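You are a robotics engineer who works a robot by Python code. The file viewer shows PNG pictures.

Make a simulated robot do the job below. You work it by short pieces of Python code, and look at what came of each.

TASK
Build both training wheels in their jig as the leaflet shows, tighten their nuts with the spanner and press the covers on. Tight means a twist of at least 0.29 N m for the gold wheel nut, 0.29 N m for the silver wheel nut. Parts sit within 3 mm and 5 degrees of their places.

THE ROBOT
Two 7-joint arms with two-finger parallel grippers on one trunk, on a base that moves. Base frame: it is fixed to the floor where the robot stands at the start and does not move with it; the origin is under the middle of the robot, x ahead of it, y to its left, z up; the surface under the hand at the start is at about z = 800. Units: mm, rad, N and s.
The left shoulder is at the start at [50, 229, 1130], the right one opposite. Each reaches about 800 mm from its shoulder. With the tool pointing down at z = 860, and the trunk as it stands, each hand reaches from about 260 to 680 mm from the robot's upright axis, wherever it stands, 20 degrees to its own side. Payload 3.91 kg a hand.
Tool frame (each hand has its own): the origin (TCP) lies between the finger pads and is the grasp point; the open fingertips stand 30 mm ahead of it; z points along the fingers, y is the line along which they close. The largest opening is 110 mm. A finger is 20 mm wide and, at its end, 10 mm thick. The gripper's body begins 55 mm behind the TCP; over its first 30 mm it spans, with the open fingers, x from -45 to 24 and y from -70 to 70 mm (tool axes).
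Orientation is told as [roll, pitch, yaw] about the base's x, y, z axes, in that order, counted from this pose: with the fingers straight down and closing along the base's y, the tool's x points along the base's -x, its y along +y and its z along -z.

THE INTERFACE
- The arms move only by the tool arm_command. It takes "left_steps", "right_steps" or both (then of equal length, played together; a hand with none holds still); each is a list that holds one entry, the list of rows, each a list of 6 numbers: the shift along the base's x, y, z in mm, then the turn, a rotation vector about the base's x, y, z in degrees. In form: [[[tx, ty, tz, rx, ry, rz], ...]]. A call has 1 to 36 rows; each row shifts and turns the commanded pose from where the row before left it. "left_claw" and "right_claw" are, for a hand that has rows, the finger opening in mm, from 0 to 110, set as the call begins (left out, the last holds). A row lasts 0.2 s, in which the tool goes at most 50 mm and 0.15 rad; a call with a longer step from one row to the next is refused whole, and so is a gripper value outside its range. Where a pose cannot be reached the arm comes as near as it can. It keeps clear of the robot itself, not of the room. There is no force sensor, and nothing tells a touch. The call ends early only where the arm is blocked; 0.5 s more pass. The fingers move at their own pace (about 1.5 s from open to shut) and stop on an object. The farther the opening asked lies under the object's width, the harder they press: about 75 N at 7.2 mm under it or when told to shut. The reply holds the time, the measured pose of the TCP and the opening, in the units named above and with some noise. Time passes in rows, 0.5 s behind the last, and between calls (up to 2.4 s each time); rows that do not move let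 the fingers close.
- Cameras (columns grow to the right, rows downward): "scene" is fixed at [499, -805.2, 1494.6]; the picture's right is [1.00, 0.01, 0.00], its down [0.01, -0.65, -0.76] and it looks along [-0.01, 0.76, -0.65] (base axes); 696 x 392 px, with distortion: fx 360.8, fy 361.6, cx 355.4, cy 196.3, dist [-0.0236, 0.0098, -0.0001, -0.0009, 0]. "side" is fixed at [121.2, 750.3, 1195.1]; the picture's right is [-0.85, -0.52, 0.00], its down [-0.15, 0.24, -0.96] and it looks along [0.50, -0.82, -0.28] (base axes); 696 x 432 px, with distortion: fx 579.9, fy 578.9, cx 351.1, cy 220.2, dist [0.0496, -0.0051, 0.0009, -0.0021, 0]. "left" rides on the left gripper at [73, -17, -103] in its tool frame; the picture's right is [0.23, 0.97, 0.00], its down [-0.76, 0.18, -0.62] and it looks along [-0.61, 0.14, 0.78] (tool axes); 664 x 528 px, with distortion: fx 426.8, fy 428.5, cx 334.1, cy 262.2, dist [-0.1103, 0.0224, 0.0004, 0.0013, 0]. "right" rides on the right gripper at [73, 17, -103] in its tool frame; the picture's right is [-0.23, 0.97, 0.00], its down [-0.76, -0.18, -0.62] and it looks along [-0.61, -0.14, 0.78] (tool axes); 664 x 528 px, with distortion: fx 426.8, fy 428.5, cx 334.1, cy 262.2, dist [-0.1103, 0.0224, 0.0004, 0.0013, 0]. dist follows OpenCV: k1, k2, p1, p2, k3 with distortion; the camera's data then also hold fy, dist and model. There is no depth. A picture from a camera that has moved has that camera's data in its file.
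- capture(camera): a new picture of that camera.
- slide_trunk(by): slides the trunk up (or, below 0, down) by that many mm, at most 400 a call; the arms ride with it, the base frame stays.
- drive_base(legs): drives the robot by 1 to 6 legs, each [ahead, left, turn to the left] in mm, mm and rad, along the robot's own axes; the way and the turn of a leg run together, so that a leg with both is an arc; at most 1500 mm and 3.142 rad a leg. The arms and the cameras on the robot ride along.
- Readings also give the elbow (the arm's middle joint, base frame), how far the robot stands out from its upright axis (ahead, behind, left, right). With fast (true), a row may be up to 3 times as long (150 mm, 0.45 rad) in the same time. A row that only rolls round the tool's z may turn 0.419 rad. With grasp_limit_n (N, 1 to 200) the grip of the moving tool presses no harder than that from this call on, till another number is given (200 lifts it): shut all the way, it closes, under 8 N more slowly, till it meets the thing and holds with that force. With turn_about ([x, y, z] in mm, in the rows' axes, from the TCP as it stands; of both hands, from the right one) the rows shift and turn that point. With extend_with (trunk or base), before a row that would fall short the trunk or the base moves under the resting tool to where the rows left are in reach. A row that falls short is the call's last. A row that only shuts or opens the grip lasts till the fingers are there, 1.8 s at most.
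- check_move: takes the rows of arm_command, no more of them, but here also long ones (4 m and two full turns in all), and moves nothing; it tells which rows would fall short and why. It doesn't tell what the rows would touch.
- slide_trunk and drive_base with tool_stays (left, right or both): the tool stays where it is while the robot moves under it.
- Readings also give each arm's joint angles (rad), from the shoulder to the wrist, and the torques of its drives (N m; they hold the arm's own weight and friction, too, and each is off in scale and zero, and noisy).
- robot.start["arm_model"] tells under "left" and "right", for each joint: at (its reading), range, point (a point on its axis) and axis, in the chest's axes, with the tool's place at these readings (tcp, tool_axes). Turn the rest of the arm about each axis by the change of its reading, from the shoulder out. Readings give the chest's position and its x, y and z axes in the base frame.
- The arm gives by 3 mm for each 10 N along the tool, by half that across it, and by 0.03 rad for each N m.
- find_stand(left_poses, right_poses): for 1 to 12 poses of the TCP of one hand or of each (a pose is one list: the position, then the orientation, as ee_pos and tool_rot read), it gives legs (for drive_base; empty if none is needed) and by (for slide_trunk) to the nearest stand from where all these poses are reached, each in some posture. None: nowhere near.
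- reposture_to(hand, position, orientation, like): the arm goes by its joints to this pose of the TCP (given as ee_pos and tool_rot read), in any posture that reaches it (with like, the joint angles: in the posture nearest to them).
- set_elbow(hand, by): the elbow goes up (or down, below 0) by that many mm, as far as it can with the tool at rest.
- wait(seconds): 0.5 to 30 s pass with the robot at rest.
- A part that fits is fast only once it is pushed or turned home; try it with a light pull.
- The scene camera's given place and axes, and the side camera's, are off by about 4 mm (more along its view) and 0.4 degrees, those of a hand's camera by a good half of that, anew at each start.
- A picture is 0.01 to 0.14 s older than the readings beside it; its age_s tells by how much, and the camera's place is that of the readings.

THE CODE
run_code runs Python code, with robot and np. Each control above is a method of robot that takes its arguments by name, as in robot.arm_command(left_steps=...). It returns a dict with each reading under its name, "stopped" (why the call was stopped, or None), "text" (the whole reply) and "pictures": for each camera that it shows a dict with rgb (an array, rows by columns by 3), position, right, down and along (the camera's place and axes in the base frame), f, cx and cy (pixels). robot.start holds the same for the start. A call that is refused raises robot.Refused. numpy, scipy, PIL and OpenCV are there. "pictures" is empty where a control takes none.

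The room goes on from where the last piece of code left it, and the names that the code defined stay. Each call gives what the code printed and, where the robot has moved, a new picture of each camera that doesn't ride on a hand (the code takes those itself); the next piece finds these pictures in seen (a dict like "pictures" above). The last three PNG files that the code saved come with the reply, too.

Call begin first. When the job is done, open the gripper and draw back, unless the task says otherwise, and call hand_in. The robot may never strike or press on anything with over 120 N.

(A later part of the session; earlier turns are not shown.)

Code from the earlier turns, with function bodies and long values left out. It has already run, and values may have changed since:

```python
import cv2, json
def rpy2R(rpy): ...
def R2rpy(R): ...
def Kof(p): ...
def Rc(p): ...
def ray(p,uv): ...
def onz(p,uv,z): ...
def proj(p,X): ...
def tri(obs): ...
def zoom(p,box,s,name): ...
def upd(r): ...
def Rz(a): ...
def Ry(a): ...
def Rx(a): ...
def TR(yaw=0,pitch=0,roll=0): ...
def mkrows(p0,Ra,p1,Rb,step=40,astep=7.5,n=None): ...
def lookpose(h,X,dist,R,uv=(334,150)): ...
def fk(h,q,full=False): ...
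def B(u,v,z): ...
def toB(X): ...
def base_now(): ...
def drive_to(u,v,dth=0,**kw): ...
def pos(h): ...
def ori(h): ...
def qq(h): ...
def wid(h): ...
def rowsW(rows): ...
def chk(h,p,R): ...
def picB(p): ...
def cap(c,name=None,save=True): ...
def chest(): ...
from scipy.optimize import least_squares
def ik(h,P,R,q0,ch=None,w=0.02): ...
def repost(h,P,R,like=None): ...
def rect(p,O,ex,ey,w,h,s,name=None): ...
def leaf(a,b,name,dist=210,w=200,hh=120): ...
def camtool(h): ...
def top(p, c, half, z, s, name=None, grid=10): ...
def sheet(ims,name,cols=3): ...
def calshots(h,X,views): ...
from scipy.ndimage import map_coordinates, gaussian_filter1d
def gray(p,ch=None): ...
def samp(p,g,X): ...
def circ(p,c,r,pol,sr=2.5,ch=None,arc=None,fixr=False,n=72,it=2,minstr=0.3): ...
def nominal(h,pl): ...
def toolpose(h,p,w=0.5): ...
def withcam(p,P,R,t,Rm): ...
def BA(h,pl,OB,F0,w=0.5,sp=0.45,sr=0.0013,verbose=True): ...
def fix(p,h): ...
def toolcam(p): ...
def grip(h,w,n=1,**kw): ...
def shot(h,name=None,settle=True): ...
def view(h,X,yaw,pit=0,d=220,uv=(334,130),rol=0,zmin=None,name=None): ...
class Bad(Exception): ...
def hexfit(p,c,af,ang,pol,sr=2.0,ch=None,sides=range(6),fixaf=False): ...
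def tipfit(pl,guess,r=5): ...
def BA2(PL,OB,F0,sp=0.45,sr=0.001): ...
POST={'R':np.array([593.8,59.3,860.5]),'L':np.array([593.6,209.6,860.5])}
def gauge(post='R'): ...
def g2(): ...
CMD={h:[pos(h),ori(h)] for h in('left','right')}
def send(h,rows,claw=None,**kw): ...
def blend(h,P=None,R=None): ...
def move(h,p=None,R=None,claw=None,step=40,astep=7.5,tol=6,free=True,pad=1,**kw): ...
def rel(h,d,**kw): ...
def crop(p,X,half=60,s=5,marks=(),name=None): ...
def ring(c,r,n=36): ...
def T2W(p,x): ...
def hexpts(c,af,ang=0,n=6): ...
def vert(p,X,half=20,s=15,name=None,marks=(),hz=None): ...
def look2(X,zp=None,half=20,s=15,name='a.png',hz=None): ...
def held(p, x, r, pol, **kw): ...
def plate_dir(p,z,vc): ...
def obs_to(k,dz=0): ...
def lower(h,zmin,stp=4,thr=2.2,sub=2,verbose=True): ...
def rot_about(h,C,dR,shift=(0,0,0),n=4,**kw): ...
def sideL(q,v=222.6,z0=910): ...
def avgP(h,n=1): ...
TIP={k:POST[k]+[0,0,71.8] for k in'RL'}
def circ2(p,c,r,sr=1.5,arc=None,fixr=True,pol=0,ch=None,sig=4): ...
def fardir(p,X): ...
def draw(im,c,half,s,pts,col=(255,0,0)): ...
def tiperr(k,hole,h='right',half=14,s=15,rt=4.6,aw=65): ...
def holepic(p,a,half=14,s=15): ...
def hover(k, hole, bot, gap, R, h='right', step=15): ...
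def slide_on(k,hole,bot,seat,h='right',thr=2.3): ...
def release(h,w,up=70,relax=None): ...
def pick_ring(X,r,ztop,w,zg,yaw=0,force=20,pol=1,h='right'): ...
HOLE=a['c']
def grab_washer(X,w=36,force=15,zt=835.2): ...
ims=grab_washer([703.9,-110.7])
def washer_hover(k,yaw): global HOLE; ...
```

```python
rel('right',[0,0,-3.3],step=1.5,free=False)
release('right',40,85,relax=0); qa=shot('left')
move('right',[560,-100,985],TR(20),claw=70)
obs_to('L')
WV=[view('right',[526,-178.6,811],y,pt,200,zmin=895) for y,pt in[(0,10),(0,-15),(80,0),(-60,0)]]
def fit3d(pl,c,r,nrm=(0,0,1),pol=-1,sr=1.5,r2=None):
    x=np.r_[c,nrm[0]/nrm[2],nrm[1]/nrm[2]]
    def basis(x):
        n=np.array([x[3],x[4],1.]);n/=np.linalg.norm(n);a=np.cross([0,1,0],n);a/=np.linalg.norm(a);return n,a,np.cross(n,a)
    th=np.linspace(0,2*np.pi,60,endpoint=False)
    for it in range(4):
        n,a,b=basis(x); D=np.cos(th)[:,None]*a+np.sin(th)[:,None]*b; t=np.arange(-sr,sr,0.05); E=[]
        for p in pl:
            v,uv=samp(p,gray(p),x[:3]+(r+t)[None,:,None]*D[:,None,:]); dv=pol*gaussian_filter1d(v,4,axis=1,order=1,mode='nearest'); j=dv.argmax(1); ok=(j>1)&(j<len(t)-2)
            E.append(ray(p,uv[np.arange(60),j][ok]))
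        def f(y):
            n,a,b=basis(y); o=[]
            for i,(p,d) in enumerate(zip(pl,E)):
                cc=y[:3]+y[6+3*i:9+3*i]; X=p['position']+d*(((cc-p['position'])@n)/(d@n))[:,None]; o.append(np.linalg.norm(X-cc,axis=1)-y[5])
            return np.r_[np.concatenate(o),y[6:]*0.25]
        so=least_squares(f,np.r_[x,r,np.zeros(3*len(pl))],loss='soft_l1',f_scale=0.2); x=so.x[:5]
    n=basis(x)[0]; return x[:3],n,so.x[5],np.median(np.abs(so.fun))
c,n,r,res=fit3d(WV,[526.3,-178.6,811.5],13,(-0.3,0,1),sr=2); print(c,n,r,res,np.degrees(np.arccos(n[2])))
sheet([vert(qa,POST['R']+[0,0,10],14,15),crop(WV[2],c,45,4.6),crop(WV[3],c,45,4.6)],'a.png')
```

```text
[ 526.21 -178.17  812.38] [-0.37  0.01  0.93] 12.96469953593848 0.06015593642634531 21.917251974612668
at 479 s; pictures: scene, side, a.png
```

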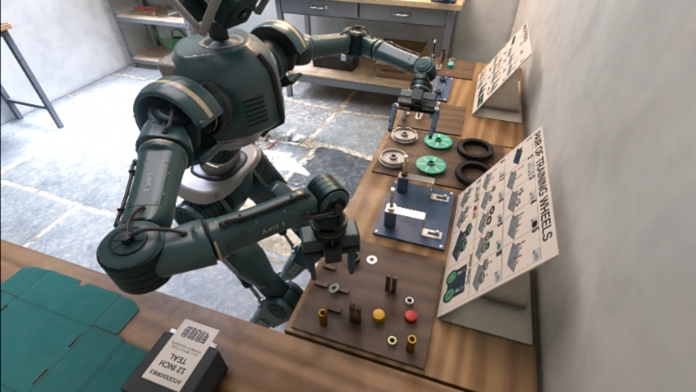

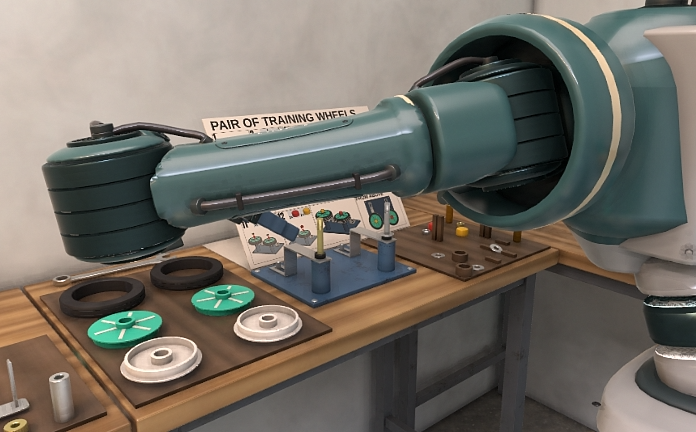

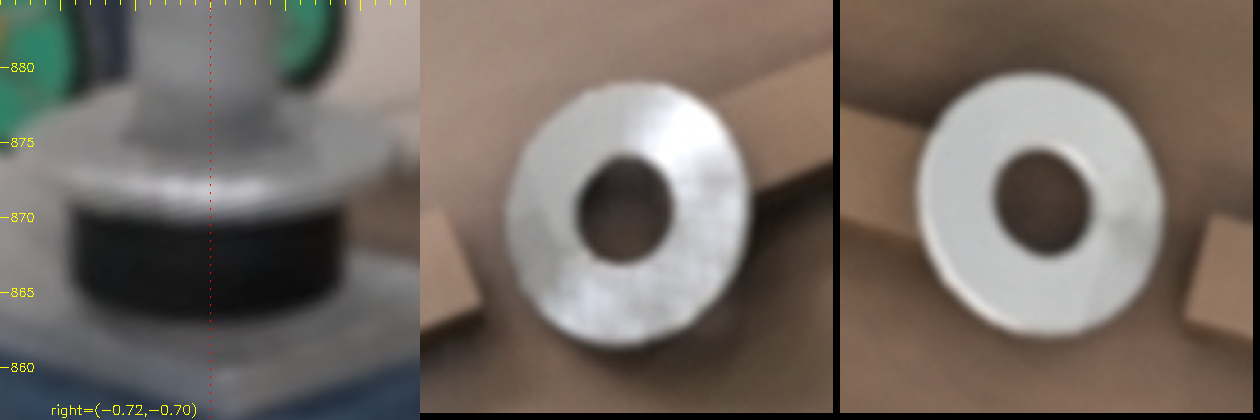

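```python
R=TR(0,-21.9,-0.5); zt_=R[:,2]; P=c-zt_*28.2
move('right',P-zt_*40,R,claw=36); move('right',P-zt_*6,step=10); move('right',P,step=2,pad=2,free=False)
p0=shot('right'); a0=circ2(toolcam(p0),[0,0,28.2],5.5,2.5,fixr=False,pol=1); print(a0,p0['P']-P,p0['Rt'].T@(c-p0['P']))
grip('right',0,grasp_limit_n=15); p1=shot('right'); print(wid('right'))
rel('right',-zt_*12,step=3); p2=shot('right'); print(wid('right'))
ims=[]
for p in(p0,p1,p2):
    a=circ2(toolcam(p),[0,0,28.2],5.5,2.5,fixr=False,pol=1); print(a); ims.append(holepic(p,a,18,11))
sheet(ims,'b.png')
if wid('right')>20:
    rel('right',[0,0,60],step=20); move('right',[530,-170,985],TR(0))
    e=washer_hover('L',45)
```

```text
{'c': array([ 1.4 ,  0.35, 28.2 ]), 'r': np.float64(5.25), 'score': np.float32(2.9268625)} [ 0.   -0.46  1.66] [ 0.61  0.43 29.73]
23.3
23.3
{'c': array([ 1.4 ,  0.35, 28.2 ]), 'r': np.float64(5.25), 'score': np.float32(2.9268625)}
{'c': array([ 1.9 ,  0.25, 28.2 ]), 'r': np.float64(5.1), 'score': np.float32(2.9006047)}
{'c': array([ 1.9 ,  0.15, 28.2 ]), 'r': np.float64(5.05), 'score': np.float32(2.693898)}
move err right [-0.4  -1.19  3.3 ] [ 0.06 -0.06 -0.18]
{'c': array([ 0.9 ,  0.05, 29.  ]), 'r': np.float64(5.5), 'score': np.float32(2.0774481)} {'c': array([ 1.55,  0.1 , 29.  ]), 'r': np.float64(13.05), 'score': np.float32(1.9632239)} 23.3
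tip [593.85 210.5  932.3 ] score 2.54 err [-0.73 -1.3  -4.24] P-cmd [0.79 1.97 0.24]
at 496 s; pictures: scene, side, b.png, a.png
```

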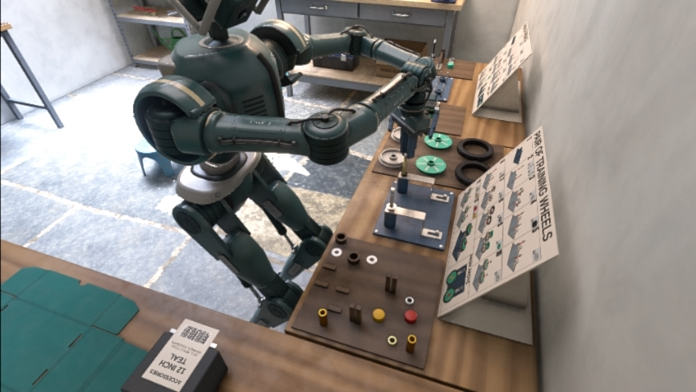

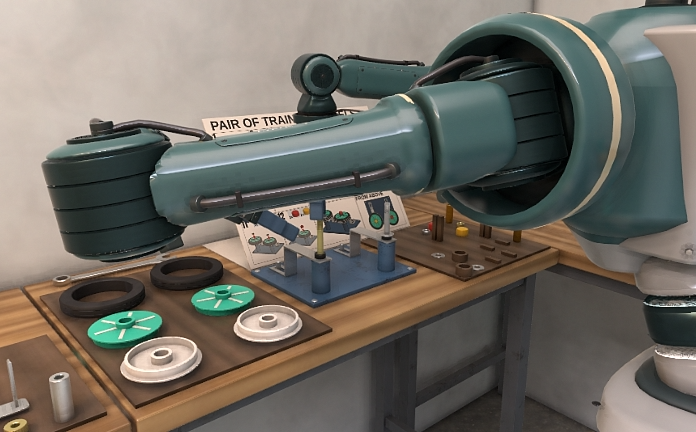

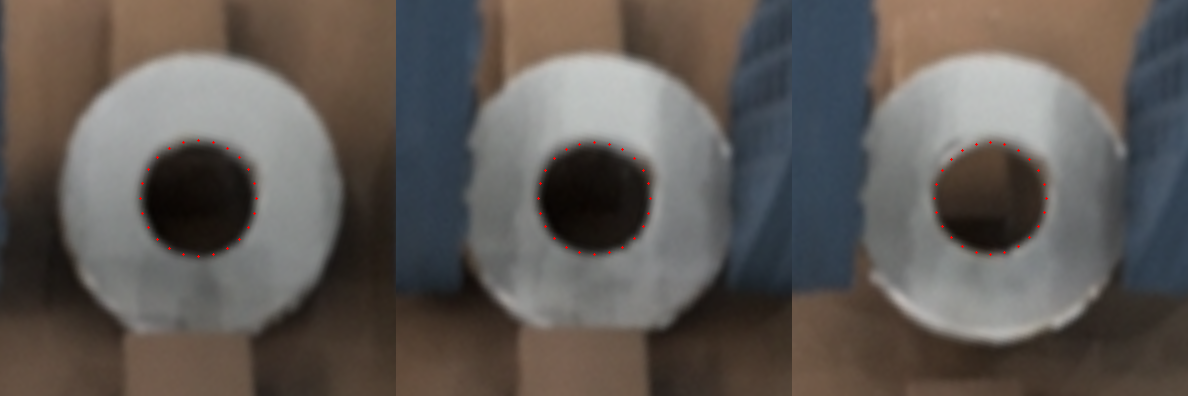

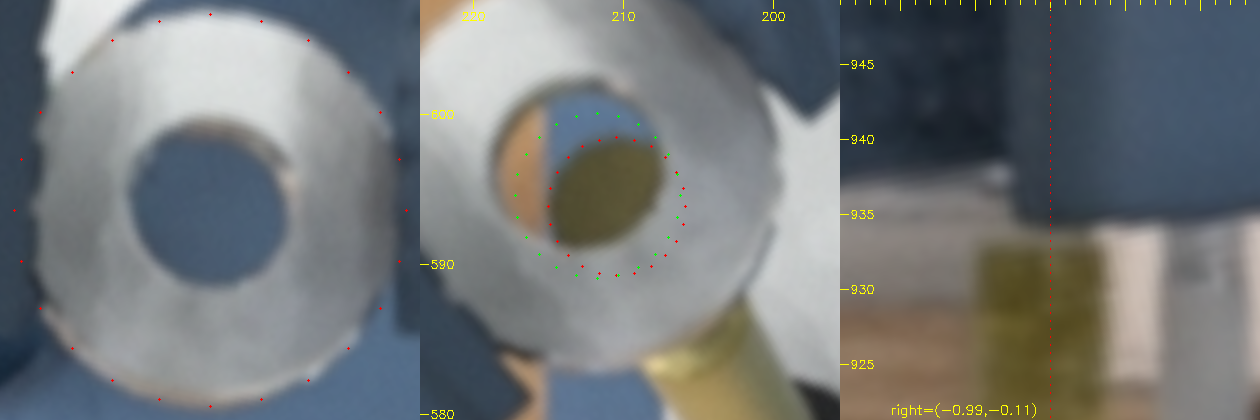

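```python
def align(k,hole,e=None,n=4,tol=0.55,h='right',**kw):
    im=None
    for i in range(n):
        if e is not None:
            if np.linalg.norm(e[:2])<tol: return True,im
            rel(h,[e[0]*0.9,e[1]*0.9,0],free=False,pad=2)
        e,im,p=tiperr(k,hole,h,**kw)
    return np.linalg.norm(e[:2])<tol+0.2,im
ok,im=align('L',HOLE,e); q=shot('left'); ims=[im,vert(q,TIP['L']+[0,0,3],16,13)]
if ok: ok=slide_on('L',HOLE,30,873)
q=shot('left'); sheet(ims+[vert(q,POST['L']+[0,0,17],16,13)],'a.png')
```

```text
tip [593.75 209.45 932.3 ] score 2.86 err [ 0.35  0.4  -3.8 ] P-cmd [ 0.23  0.43 -0.2 ]
  z 960.0 [ 0.44  1.21 -0.33]
  z 956.4 [0.88 0.34 1.15]
  z 940.2 [-0.04  0.43  0.86]
  z 924.9 [-0.22 -0.89  1.51]
  z 906.8 [ 0.07 -0.66 -0.21]
at 503 s; pictures: scene, side, a.png
```

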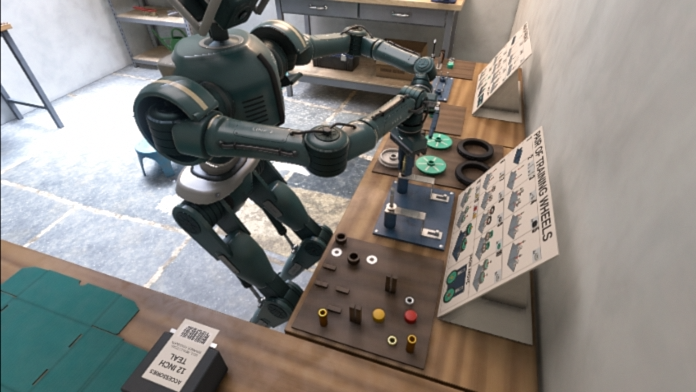

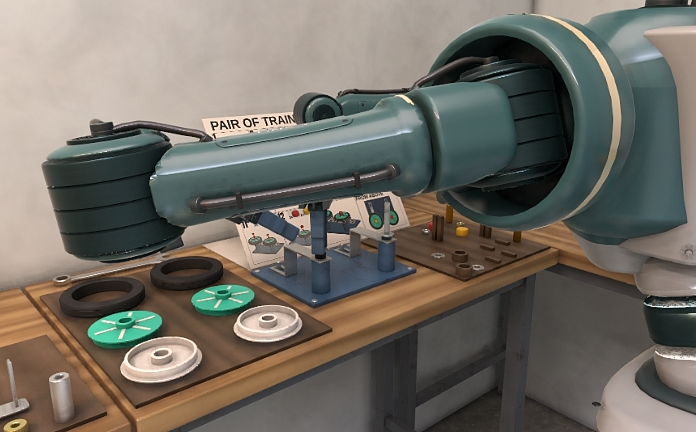

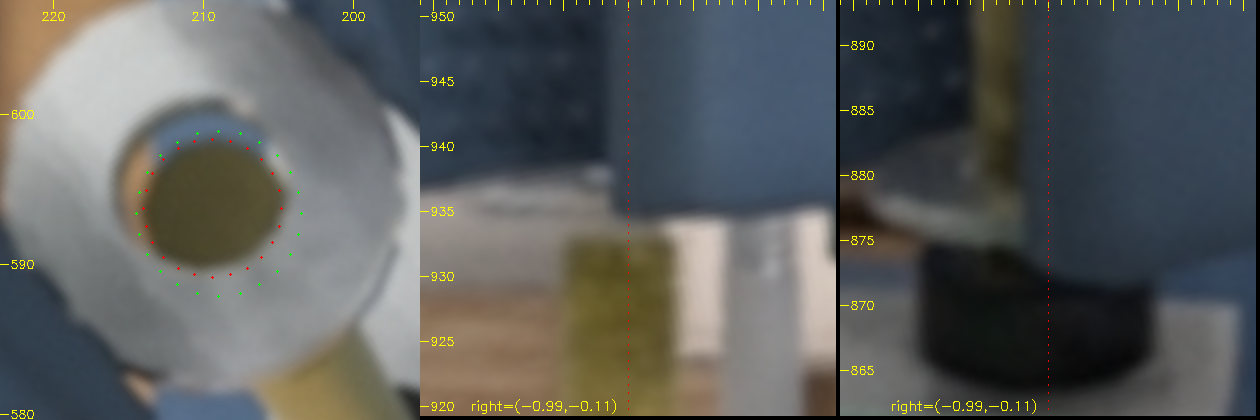

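```python
rel('right',[0,0,-3.3],step=1.5,free=False)
release('right',40,85,relax=0); qa=shot('left')
def topfit(pl,X,r,sr=2.5,aw=80):
    ob=[]
    for p in pl:
        fd=fardir(p,X); a=circ2(p,X,r,sr,arc=[(fd-aw,fd+aw)]); ob.append((p,proj(p,a['c'])))
    return tri(ob)
move('right',[560,-100,985],TR(20),claw=40)
V=[view('right',[536.5,-263.5,847],y,pt,190,zmin=900) for y,pt in[(0,10),(0,-12),(70,-5)]]
X,res=topfit(V,[536.5,-263.5,847],8); X,res=topfit(V,X,8); print(X,res); SL1=X
ims=[top(p,X,14,X[2],15) for p in V]
for im in ims: draw(im,X,14,15,ring(X,8,24)); draw(im,X,14,15,ring(X,5.5,24))
sheet(ims+[vert(qa,POST['L']+[0,0,12],16,13)],'a.png')
```

```text
[ 536.11 -261.9   844.23] [array([-0.3,  0.6]), array([0.9, 0.5]), array([ 0.7, -1.1])]
at 516 s; pictures: scene, side, a.png
```

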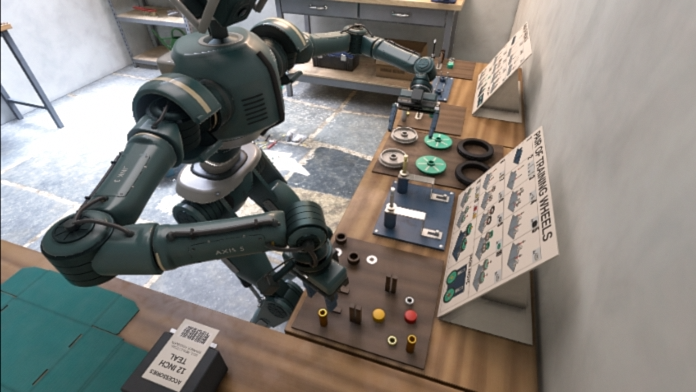

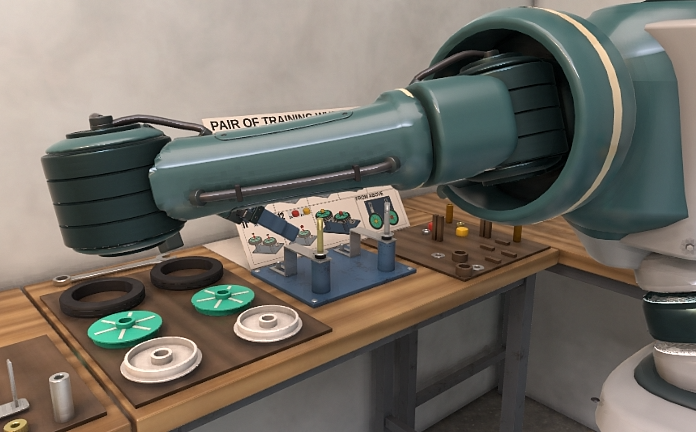

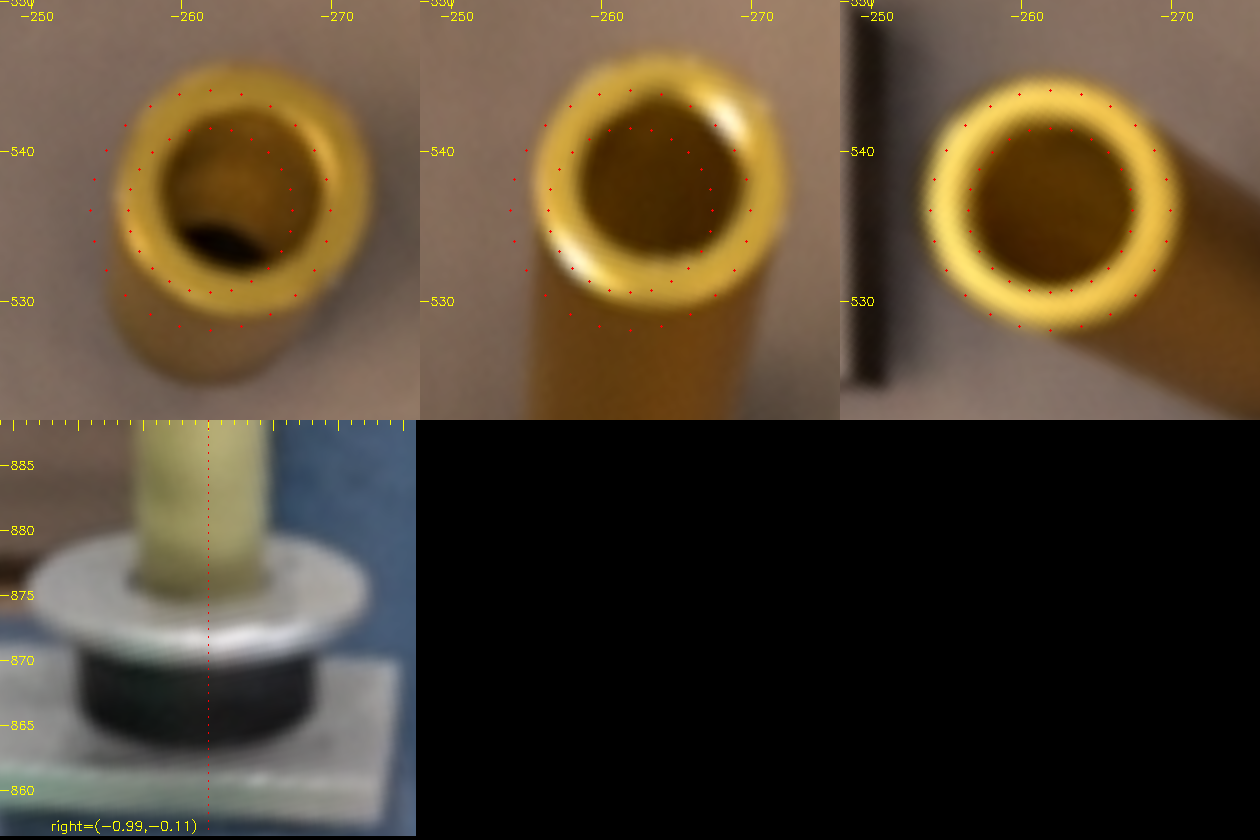

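```python
def borefit(pl,X,r,sr=3,pol=1,ch=None):
    for it in range(2):
        ob=[]
        for p in pl:
            a=circ2(p,X,r,sr,pol=pol,ch=ch,fixr=(it==0)); ob.append((p,proj(p,a['c'])))
        X,res=tri(ob)
    return X,a['r'],res
SL1,r,res=borefit(V,[537,-263,847],5.6); print(SL1,r,res)
def sil(p,X,z0,z1,r,sr=2.5,dr=0.5):
    """lateral offset of a vertical cylinder's silhouette from X"""
    X=np.array(X,float); d=X-p['position']; d[2]=0; d/=np.linalg.norm(d); ex=np.array([d[1],-d[0],0])
    t=np.arange(-r-sr-1.5,r+sr+1.5,0.05); zs=np.arange(z0,z1+.01,0.5)
    Q=np.array([X[0],X[1],0])+t[None,:,None]*ex+zs[:,None,None]*np.array([0,0,1.]); im=p['rgb'].astype('f4')
    G=np.sqrt(sum(gaussian_filter1d(samp(p,im[...,k],Q)[0].mean(0),4,order=1,mode='nearest')**2 for k in range(3)))**0.6
    best=(-1,)
    for rr in np.arange(r-dr,r+dr+.01,0.05):
        o=np.arange(-sr,sr,0.025); s=np.sqrt(np.interp(o-rr,t,G)*np.interp(o+rr,t,G)); i=s.argmax()
        if s[i]>best[0]: best=(s[i],o[i],rr)
    return best[1],best[2],ex
def mark(im,half,s,zc,o,r,z0,z1,hz=None):
    hz=hz or half
    for sg in(-1,1):
        for z in np.arange(z0,z1+.01,1): cv2.circle(im,(int(round((half+o+sg*r)*s)),int(round((zc+hz-z)*s))),1,(0,255,0),-1)
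def tube_err(k,r,zr=(4,10),rb=4.6,zb=(-14,-8),h='right',o='left'):
    p=shot(h,settle=False); q=shot(o,settle=False); A=[];b=[];ims=[]; T=TIP[k]
    for c,zz,bb in((p,(zr[0]+2,zr[1]+2),zb),(q,zr,(-8,-2))):
        o1,r1,ex=sil(c,T,T[2]+zz[0],T[2]+zz[1],r); o2,r2,_=sil(c,T,T[2]+bb[0],T[2]+bb[1],rb)
        A.append(ex[:2]); b.append(o2-o1); im=vert(c,T,20,12); mark(im,20,12,T[2],o1,r1,T[2]+zz[0],T[2]+zz[1]); mark(im,20,12,T[2],o2,r2,T[2]+bb[0],T[2]+bb[1]); ims.append(im)
        print('   part %.2f r %.2f bolt %.2f r %.2f'%(o1,r1,o2,r2))
    e=np.linalg.solve(A,b); print('err',e,'P-cmd',p['P']-CMD[h][0]); return e,ims
def pick_sleeve(X,yaw=0):
    move('right',[X[0],X[1],900],TR(yaw),claw=32); move('right',[X[0],X[1],859],step=10,pad=2)
    grip('right',0,grasp_limit_n=25); p1=shot('right'); print(wid('right'),p1['P'])
    rel('right',[0,0,10],step=4); move('right',[X[0],X[1],1005],step=30)
    return p1['P'][2]-806
BOT=pick_sleeve(SL1)
move('right',[560,120,1005],TR(0))
p=shot('right'); a=circ2(toolcam(p),[0,0,BOT-(SL1[2]-806)],5.6,2.5,pol=1); print(a); HOLE=a['c']
hover('L',HOLE,BOT,15,TR(0),step=30); hover('L',HOLE,BOT,2.5,TR(0),step=6)
e,ims=tube_err('L',8); sheet(ims+[holepic(p,a)],'a.png')
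```

```text
[ 536.15 -263.52  847.62] 5.6 [array([ 0.2, -1.5]), array([0.2, 0.5]), array([-1.1,  0.1])]
14.4 [ 535.99 -262.29  860.25]
{'c': array([-0.7 , -0.9 , 12.63]), 'r': 5.6, 'score': np.float32(0.25506148)}
   part -2.50 r 7.50 bolt 1.45 r 5.10
   part -1.00 r 8.45 bolt -0.35 r 4.10
err [-0.2  -4.01] P-cmd [ 0.86 -0.64  0.01]
at 532 s; pictures: scene, side, a.png
```

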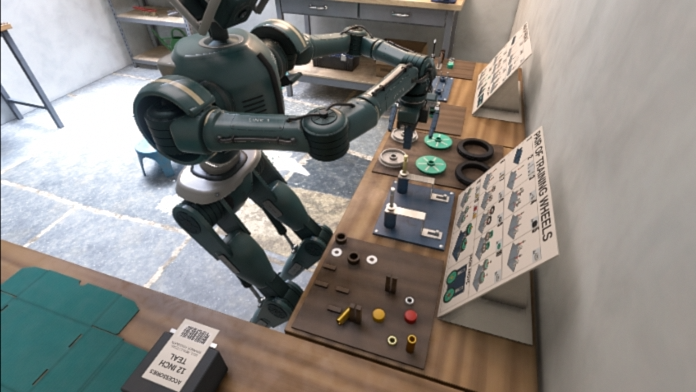

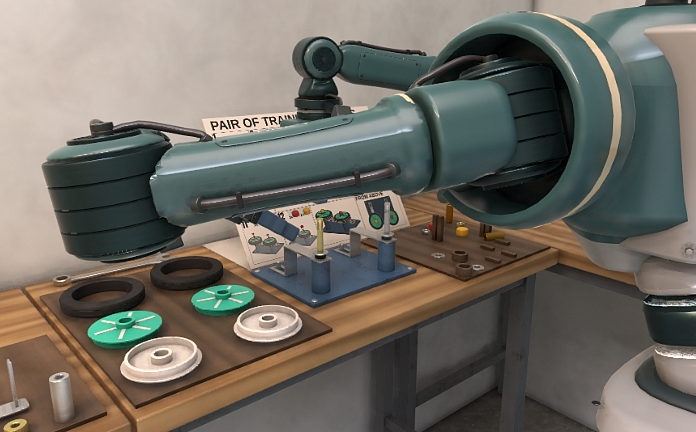

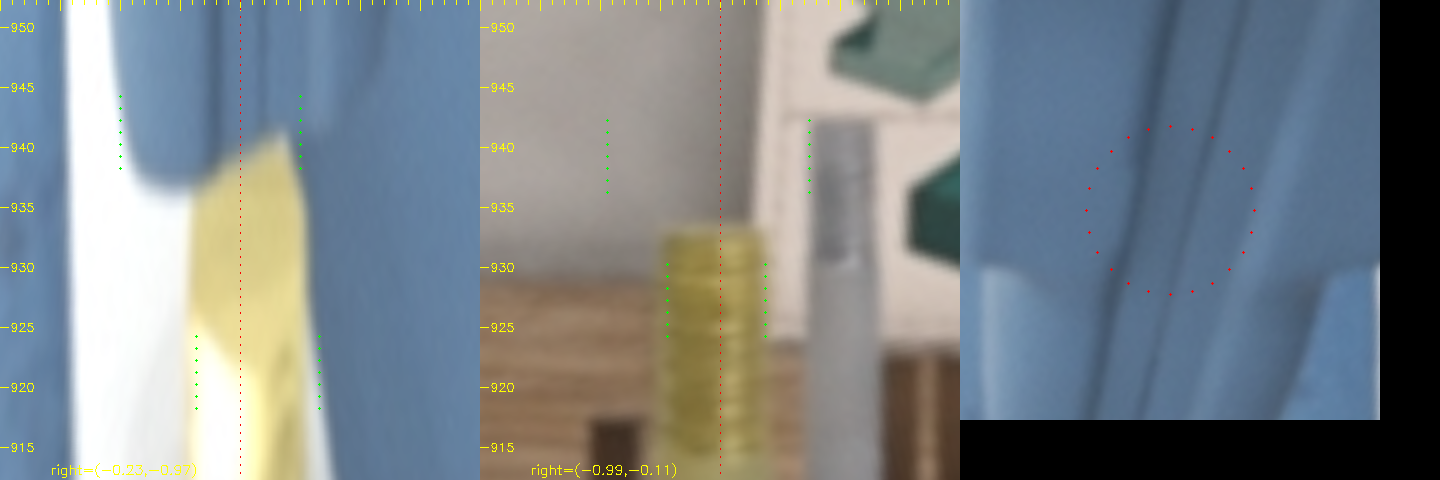

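```python
print(wid('right'))
move('right',[560,120,1005],TR(0),claw=70); move('right',[560,-200,985],TR(0))
V=[view('right',[565,-245,814],y,pt,220,zmin=915) for y,pt in[(0,12),(0,-10),(80,5)]]
sheet([top(p,[570,-245],50,814,4.4) for p in V]+[crop(p,[565,-245,814],70,3.1) for p in V],'a.png')
```

```text
0.1
at 542 s; pictures: scene, side, a.png
```

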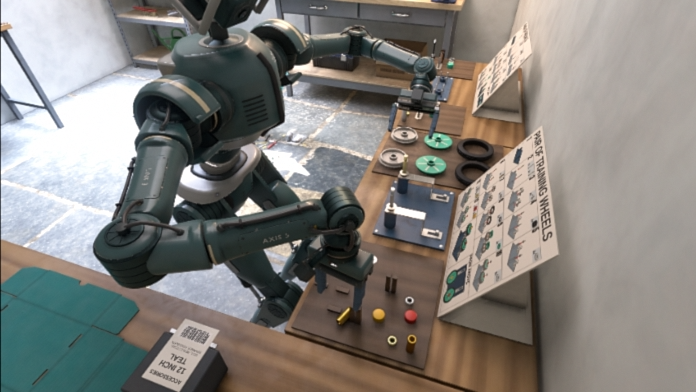

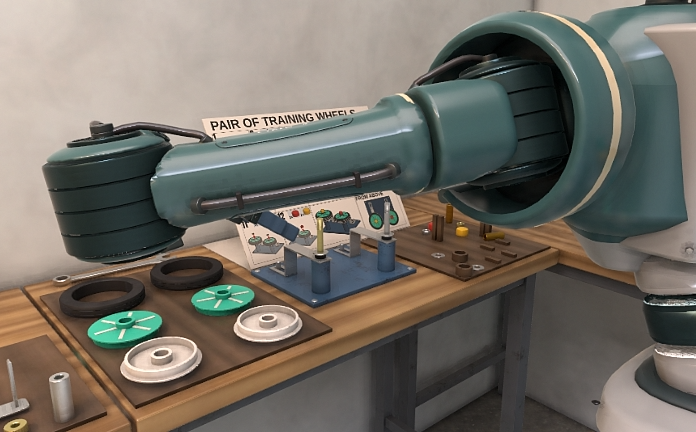

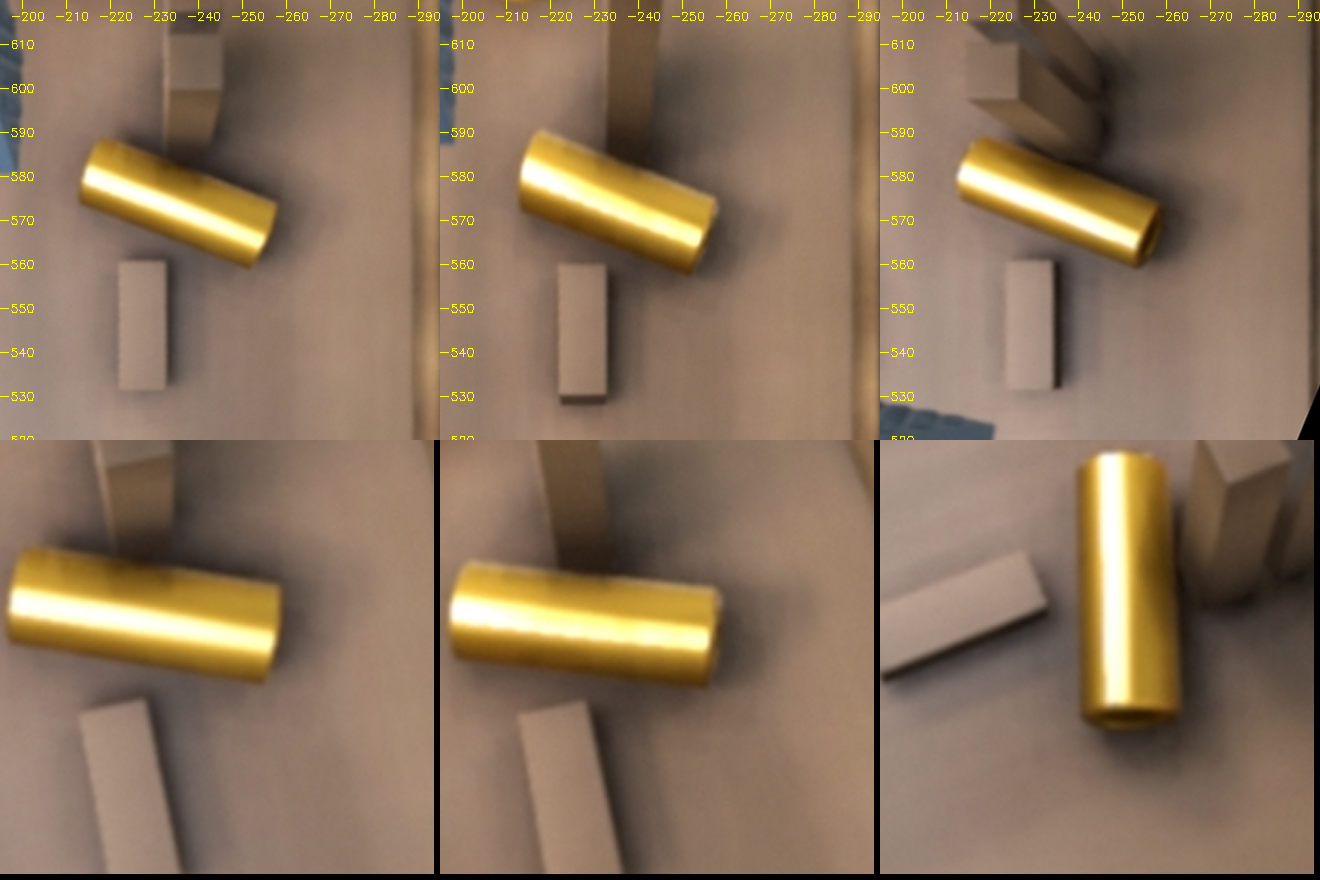

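```python
C=np.array([574.0,-235.2]); R=TR(-20.2)
move('right',[*C,920],R,claw=54); move('right',[*C,870],step=15); move('right',[*C,838],step=8,pad=2)
p0=shot('right'); grip('right',0,grasp_limit_n=7); grip('right',0,grasp_limit_n=12); p1=shot('right'); print(wid('right'),p1['P'])
rel('right',[-1.5,0.5,3],step=1.5); rel('right',[-2,0.5,12],step=4); p2=shot('right'); print(wid('right'))
sheet([crop(p,T2W(p,[0,0,24]),90,2.4) for p in(p0,p1,p2)],'a.png')
```

```text
42.7 [ 576.17 -235.85  837.92]
42.7
at 553 s; pictures: scene, side, a.png
```

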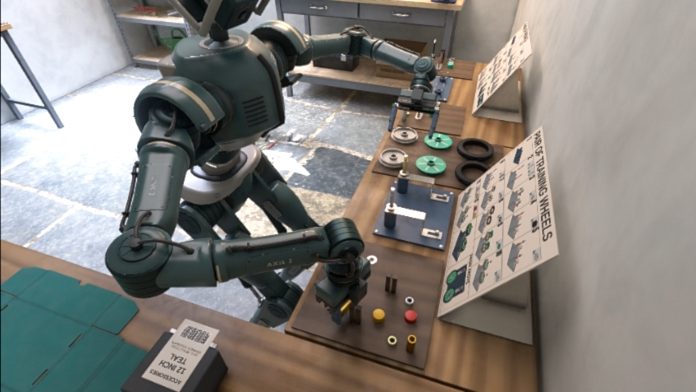

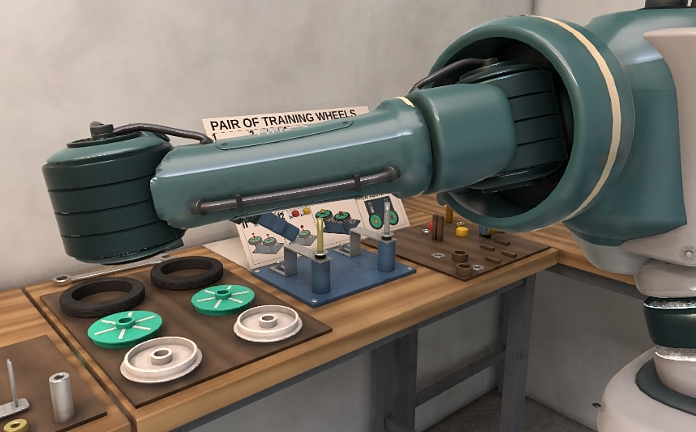

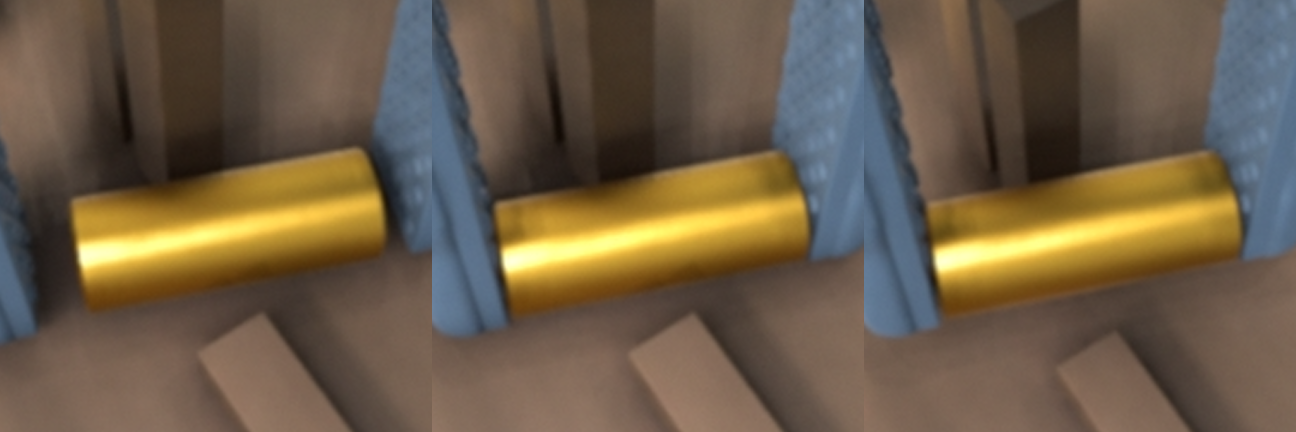

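```python
rel('right',[-10,0,15],step=8); move('right',[520,-250,870],step=15); move('right',[505,-253,860],TR(-90))
move('right',[505,-253,842],step=6); b=lower('right',835,1.5,thr=1.0)
rel('right',[0,0,0.5],free=False)
grip('right',50); upd(robot.wait(seconds=1)); p0=shot('right'); rel('right',[0,0,30],step=6); upd(robot.wait(seconds=1.5)); p1=shot('right')
sheet([top(p,[505,-253],36,814,7) for p in(p0,p1)],'a.png')
Rp=TR(0,-45)
print(ik('right',np.array([505,-253,814])-Rp[:,2]*30,Rp,qq('right')))
Rq=TR(-90,45)
for z in(955,896): print(ik('right',np.array([593.8,59.3,z])-Rq[:,2]*30,Rq,qq('right')))
```

```text
z 841.2 [ 1.62 -0.33  0.73]
  z 839.5 [ 1.05 -0.01  0.5 ]
  z 838.2 [0.98 0.19 0.73]
  z 837.3 [0.71 0.85 1.27]
(array([ 0.81,  1.63, -1.56,  2.36,  0.04, -0.73,  1.54]), np.float64(4.866338610894743e-05), array([ 176.95, -437.71, 1132.5 ]))
(array([ 1.14,  0.72, -1.07,  1.76,  1.76, -1.19,  2.47]), np.float64(1.1438724395108894e-05), array([ 403.12, -317.82, 1040.04]))
(array([ 1.03,  0.71, -1.1 ,  1.73,  1.71, -1.12,  2.38]), np.float64(1.190664368604475e-05), array([ 392.28, -316.37, 1014.66]))
at 566 s; pictures: scene, side, a.png
```

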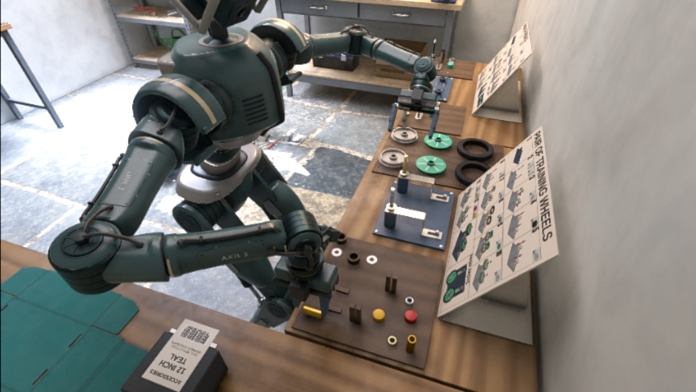

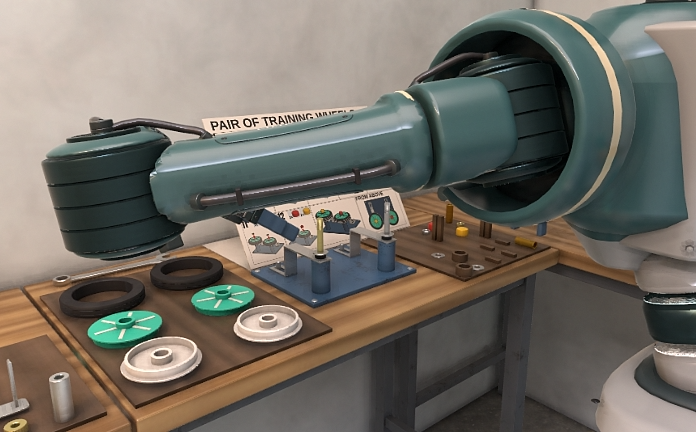

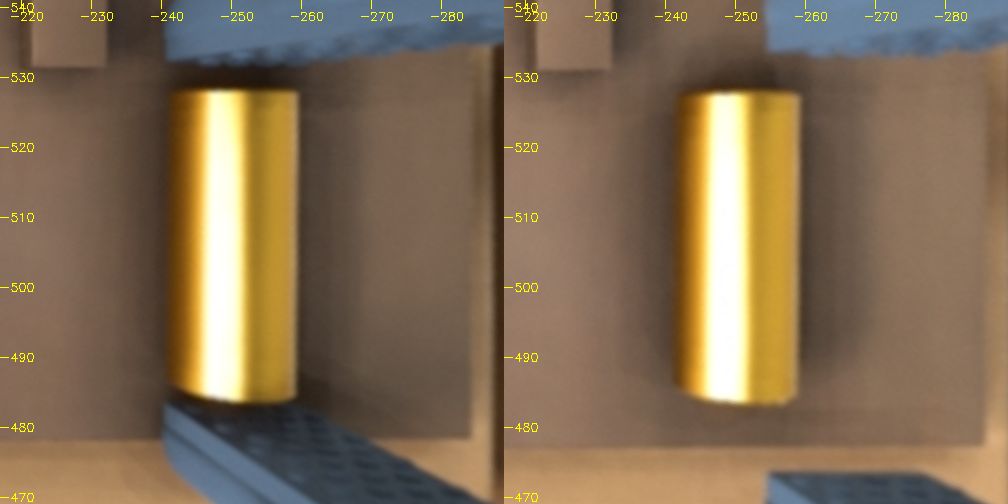

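```python
move('right',[520,-250,930],step=20); move('right',[650,-250,930],TR(0),claw=32)
V=[view('right',[718,-260.5,848],y,pt,190,zmin=900) for y,pt in[(0,0),(60,0),(-40,-10)]]
SL2,r,res=borefit(V,[718,-260.5,848],5.6); print(SL2,r,res)
move('right',[SL2[0],SL2[1],900],TR(0),claw=24); move('right',[SL2[0],SL2[1],854],step=10,pad=2)
def inhand(z,r,c=(0,0),pol=1,sr=4,h='right',**kw):
    p=shot(h,settle=False); a=circ2(toolcam(p),[c[0],c[1],z],r,sr,pol=pol,**kw); print('in hand',a['c'],'%.2f'%a['score'],'w',p['w'],'P',p['P']); return a,holepic(p,a,20,10)
a,im=inhand(6,5.6); ims=[im]
R=CMD['right'][1]; d=R@np.array([a['c'][0],a['c'][1],0]); rel('right',d,free=False,pad=2)
a,im=inhand(6,5.6); ims.append(im)
grip('right',0,grasp_limit_n=6); a,im=inhand(6,5.6); ims.append(im)
upd(robot.wait(seconds=2)); a,im=inhand(6,5.6); ims.append(im)
sheet(ims,'a.png',4)
```

```text
[ 717.79 -262.36  849.42] 5.199999999999999 [array([-1.8,  1. ]), array([0.8, 0.5]), array([ 0.4, -1.1])]
in hand [-1.  -0.2  6. ] 1.47 w 23.7 P [ 717.64 -261.95  854.37]
in hand [ 1.1  -0.05  6.  ] 1.47 w 23.7 P [ 718.75 -262.47  853.51]
in hand [0.95 1.05 6.  ] 0.97 w 15.8 P [ 718.69 -262.5   853.36]
in hand [0.95 0.95 6.  ] 0.93 w 15.8 P [ 718.69 -262.5   853.36]
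at 586 s; pictures: scene, side, a.png
```

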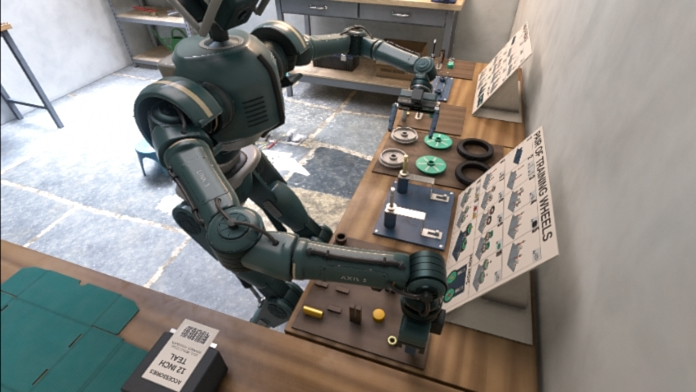

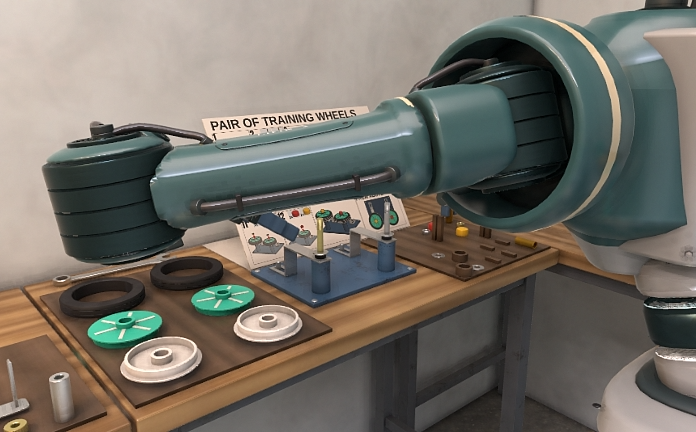

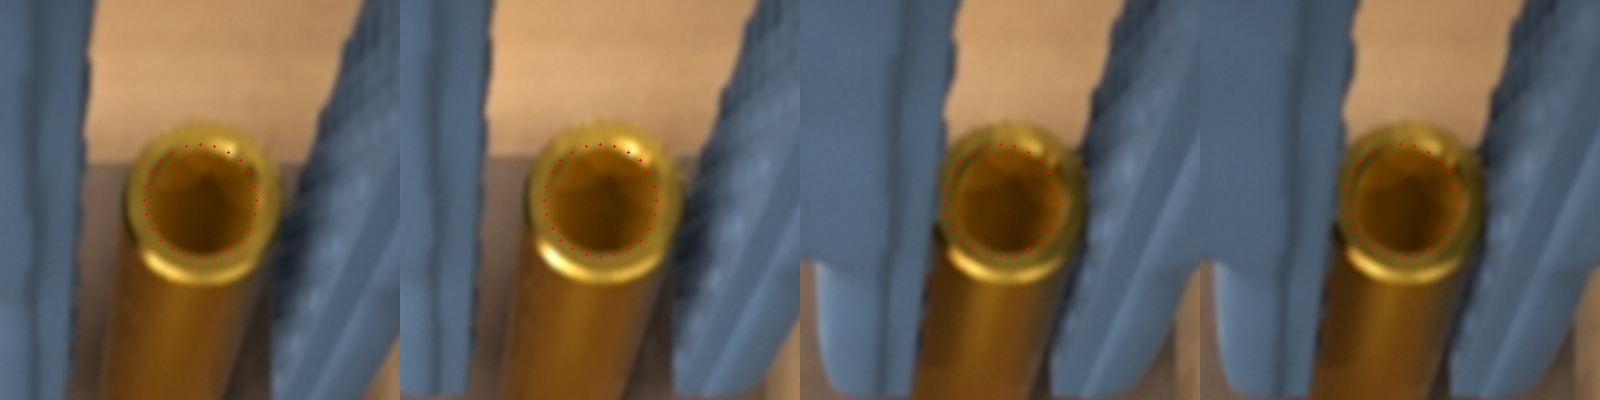

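```python
BOT=853.5-806
def carry(h,pts,R=None,step=25,wmin=5):
    for P in pts:
        move(h,P,R,step=step)
        if wid(h)<wmin: raise Bad('lost part')
    print('w',wid(h))
rel('right',[0,0,10],step=4); a,im=inhand(6,5.3); ims=[im]
carry('right',[[718,-262,900],[680,-200,995]]); a,im=inhand(6,5.3); ims.append(im)
carry('right',[[600,0,995],[580,150,995]],TR(0)); a,im=inhand(6,5.3); ims.append(im); HOLE=np.array([a['c'][0],0.2,6])
hover('L',HOLE,BOT,12,TR(0),step=25); hover('L',HOLE,BOT,2.5,TR(0),step=6)
e,im2=tube_err('L',8); sheet(im2+ims[-1:],'a.png')
```

```text
in hand [0.85 0.9  6.  ] 0.89 w 15.8 P [ 720.35 -263.49  864.92]
w 15.8
in hand [0.75 0.9  6.  ] 0.97 w 15.8 P [ 680.34 -199.27  995.55]
w 15.8
in hand [0.7  0.75 6.  ] 1.37 w 15.8 P [580.83 149.93 994.91]
   part -1.15 r 7.85 bolt -1.35 r 5.10
   part -1.45 r 7.85 bolt -0.50 r 4.20
err [-1.01  0.46] P-cmd [ 0.84  0.98 -0.04]
at 596 s; pictures: scene, side, a.png
```

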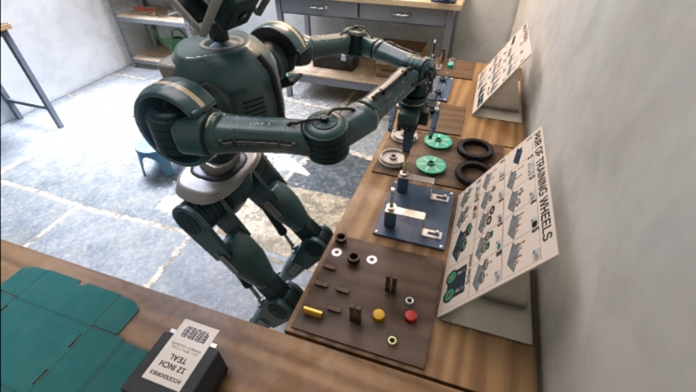

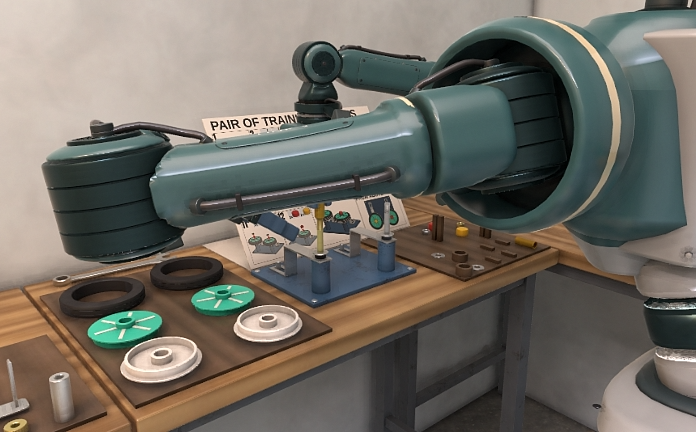

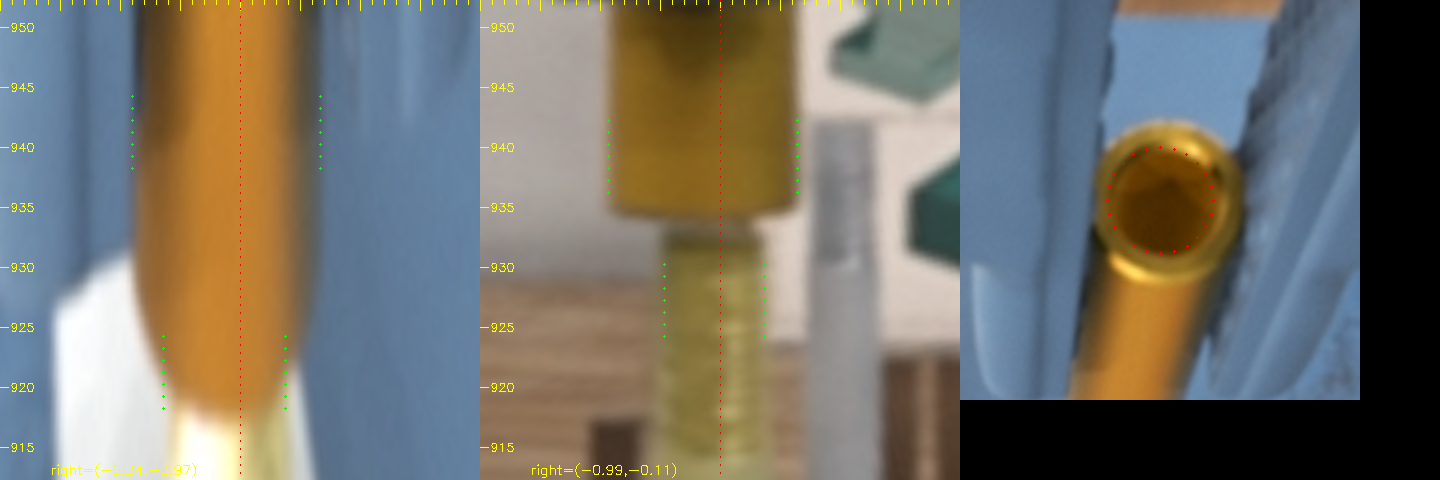

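```python
rel('right',[-0.95,-0.2,0],free=False,pad=2)
for i in range(3):
    e,im2=tube_err('L',7.85,rb=4.9,zb=(-26,-18))
    if np.linalg.norm(e)<0.5: break
    if np.linalg.norm(e)>2: raise Bad('odd')
    rel('right',[*(0.9*e),0],free=False,pad=2)
ok=slide_on('L',HOLE,BOT,875)
q=shot('left'); a,im=inhand(6,5.3)
sheet(im2+[vert(q,POST['L']+[0,0,25],20,12)],'a.png')
```

```text
part 0.85 r 7.90 bolt 2.25 r 5.40
   part -0.35 r 7.85 bolt -0.35 r 4.40
err [ 0.17 -1.47] P-cmd [ 0.72 -0.61 -0.28]
   part 1.55 r 7.90 bolt 0.10 r 4.55
   part 0.20 r 7.80 bolt -0.30 r 4.40
err [0.34 1.41] P-cmd [ 0.49  0.09 -0.7 ]
   part 0.95 r 8.00 bolt 0.45 r 4.65
   part 0.55 r 7.85 bolt -0.30 r 4.40
err [0.82 0.33] P-cmd [-0.59 -0.41 -1.26]
  z 975.4 [-0.16  0.15 -2.04]
  z 971.4 [-0.4   0.77 -0.99]
  z 956.7 [ 0.22  0.94 -0.52]
  z 941.1 [-1.43  0.5  -0.97]
  z 925.7 [-0.05  0.   -0.78]
in hand [ 0.6  -3.95  6.  ] -0.11 w 15.8 P [594.06 209.33 925.67]
at 604 s; pictures: scene, side, a.png
```

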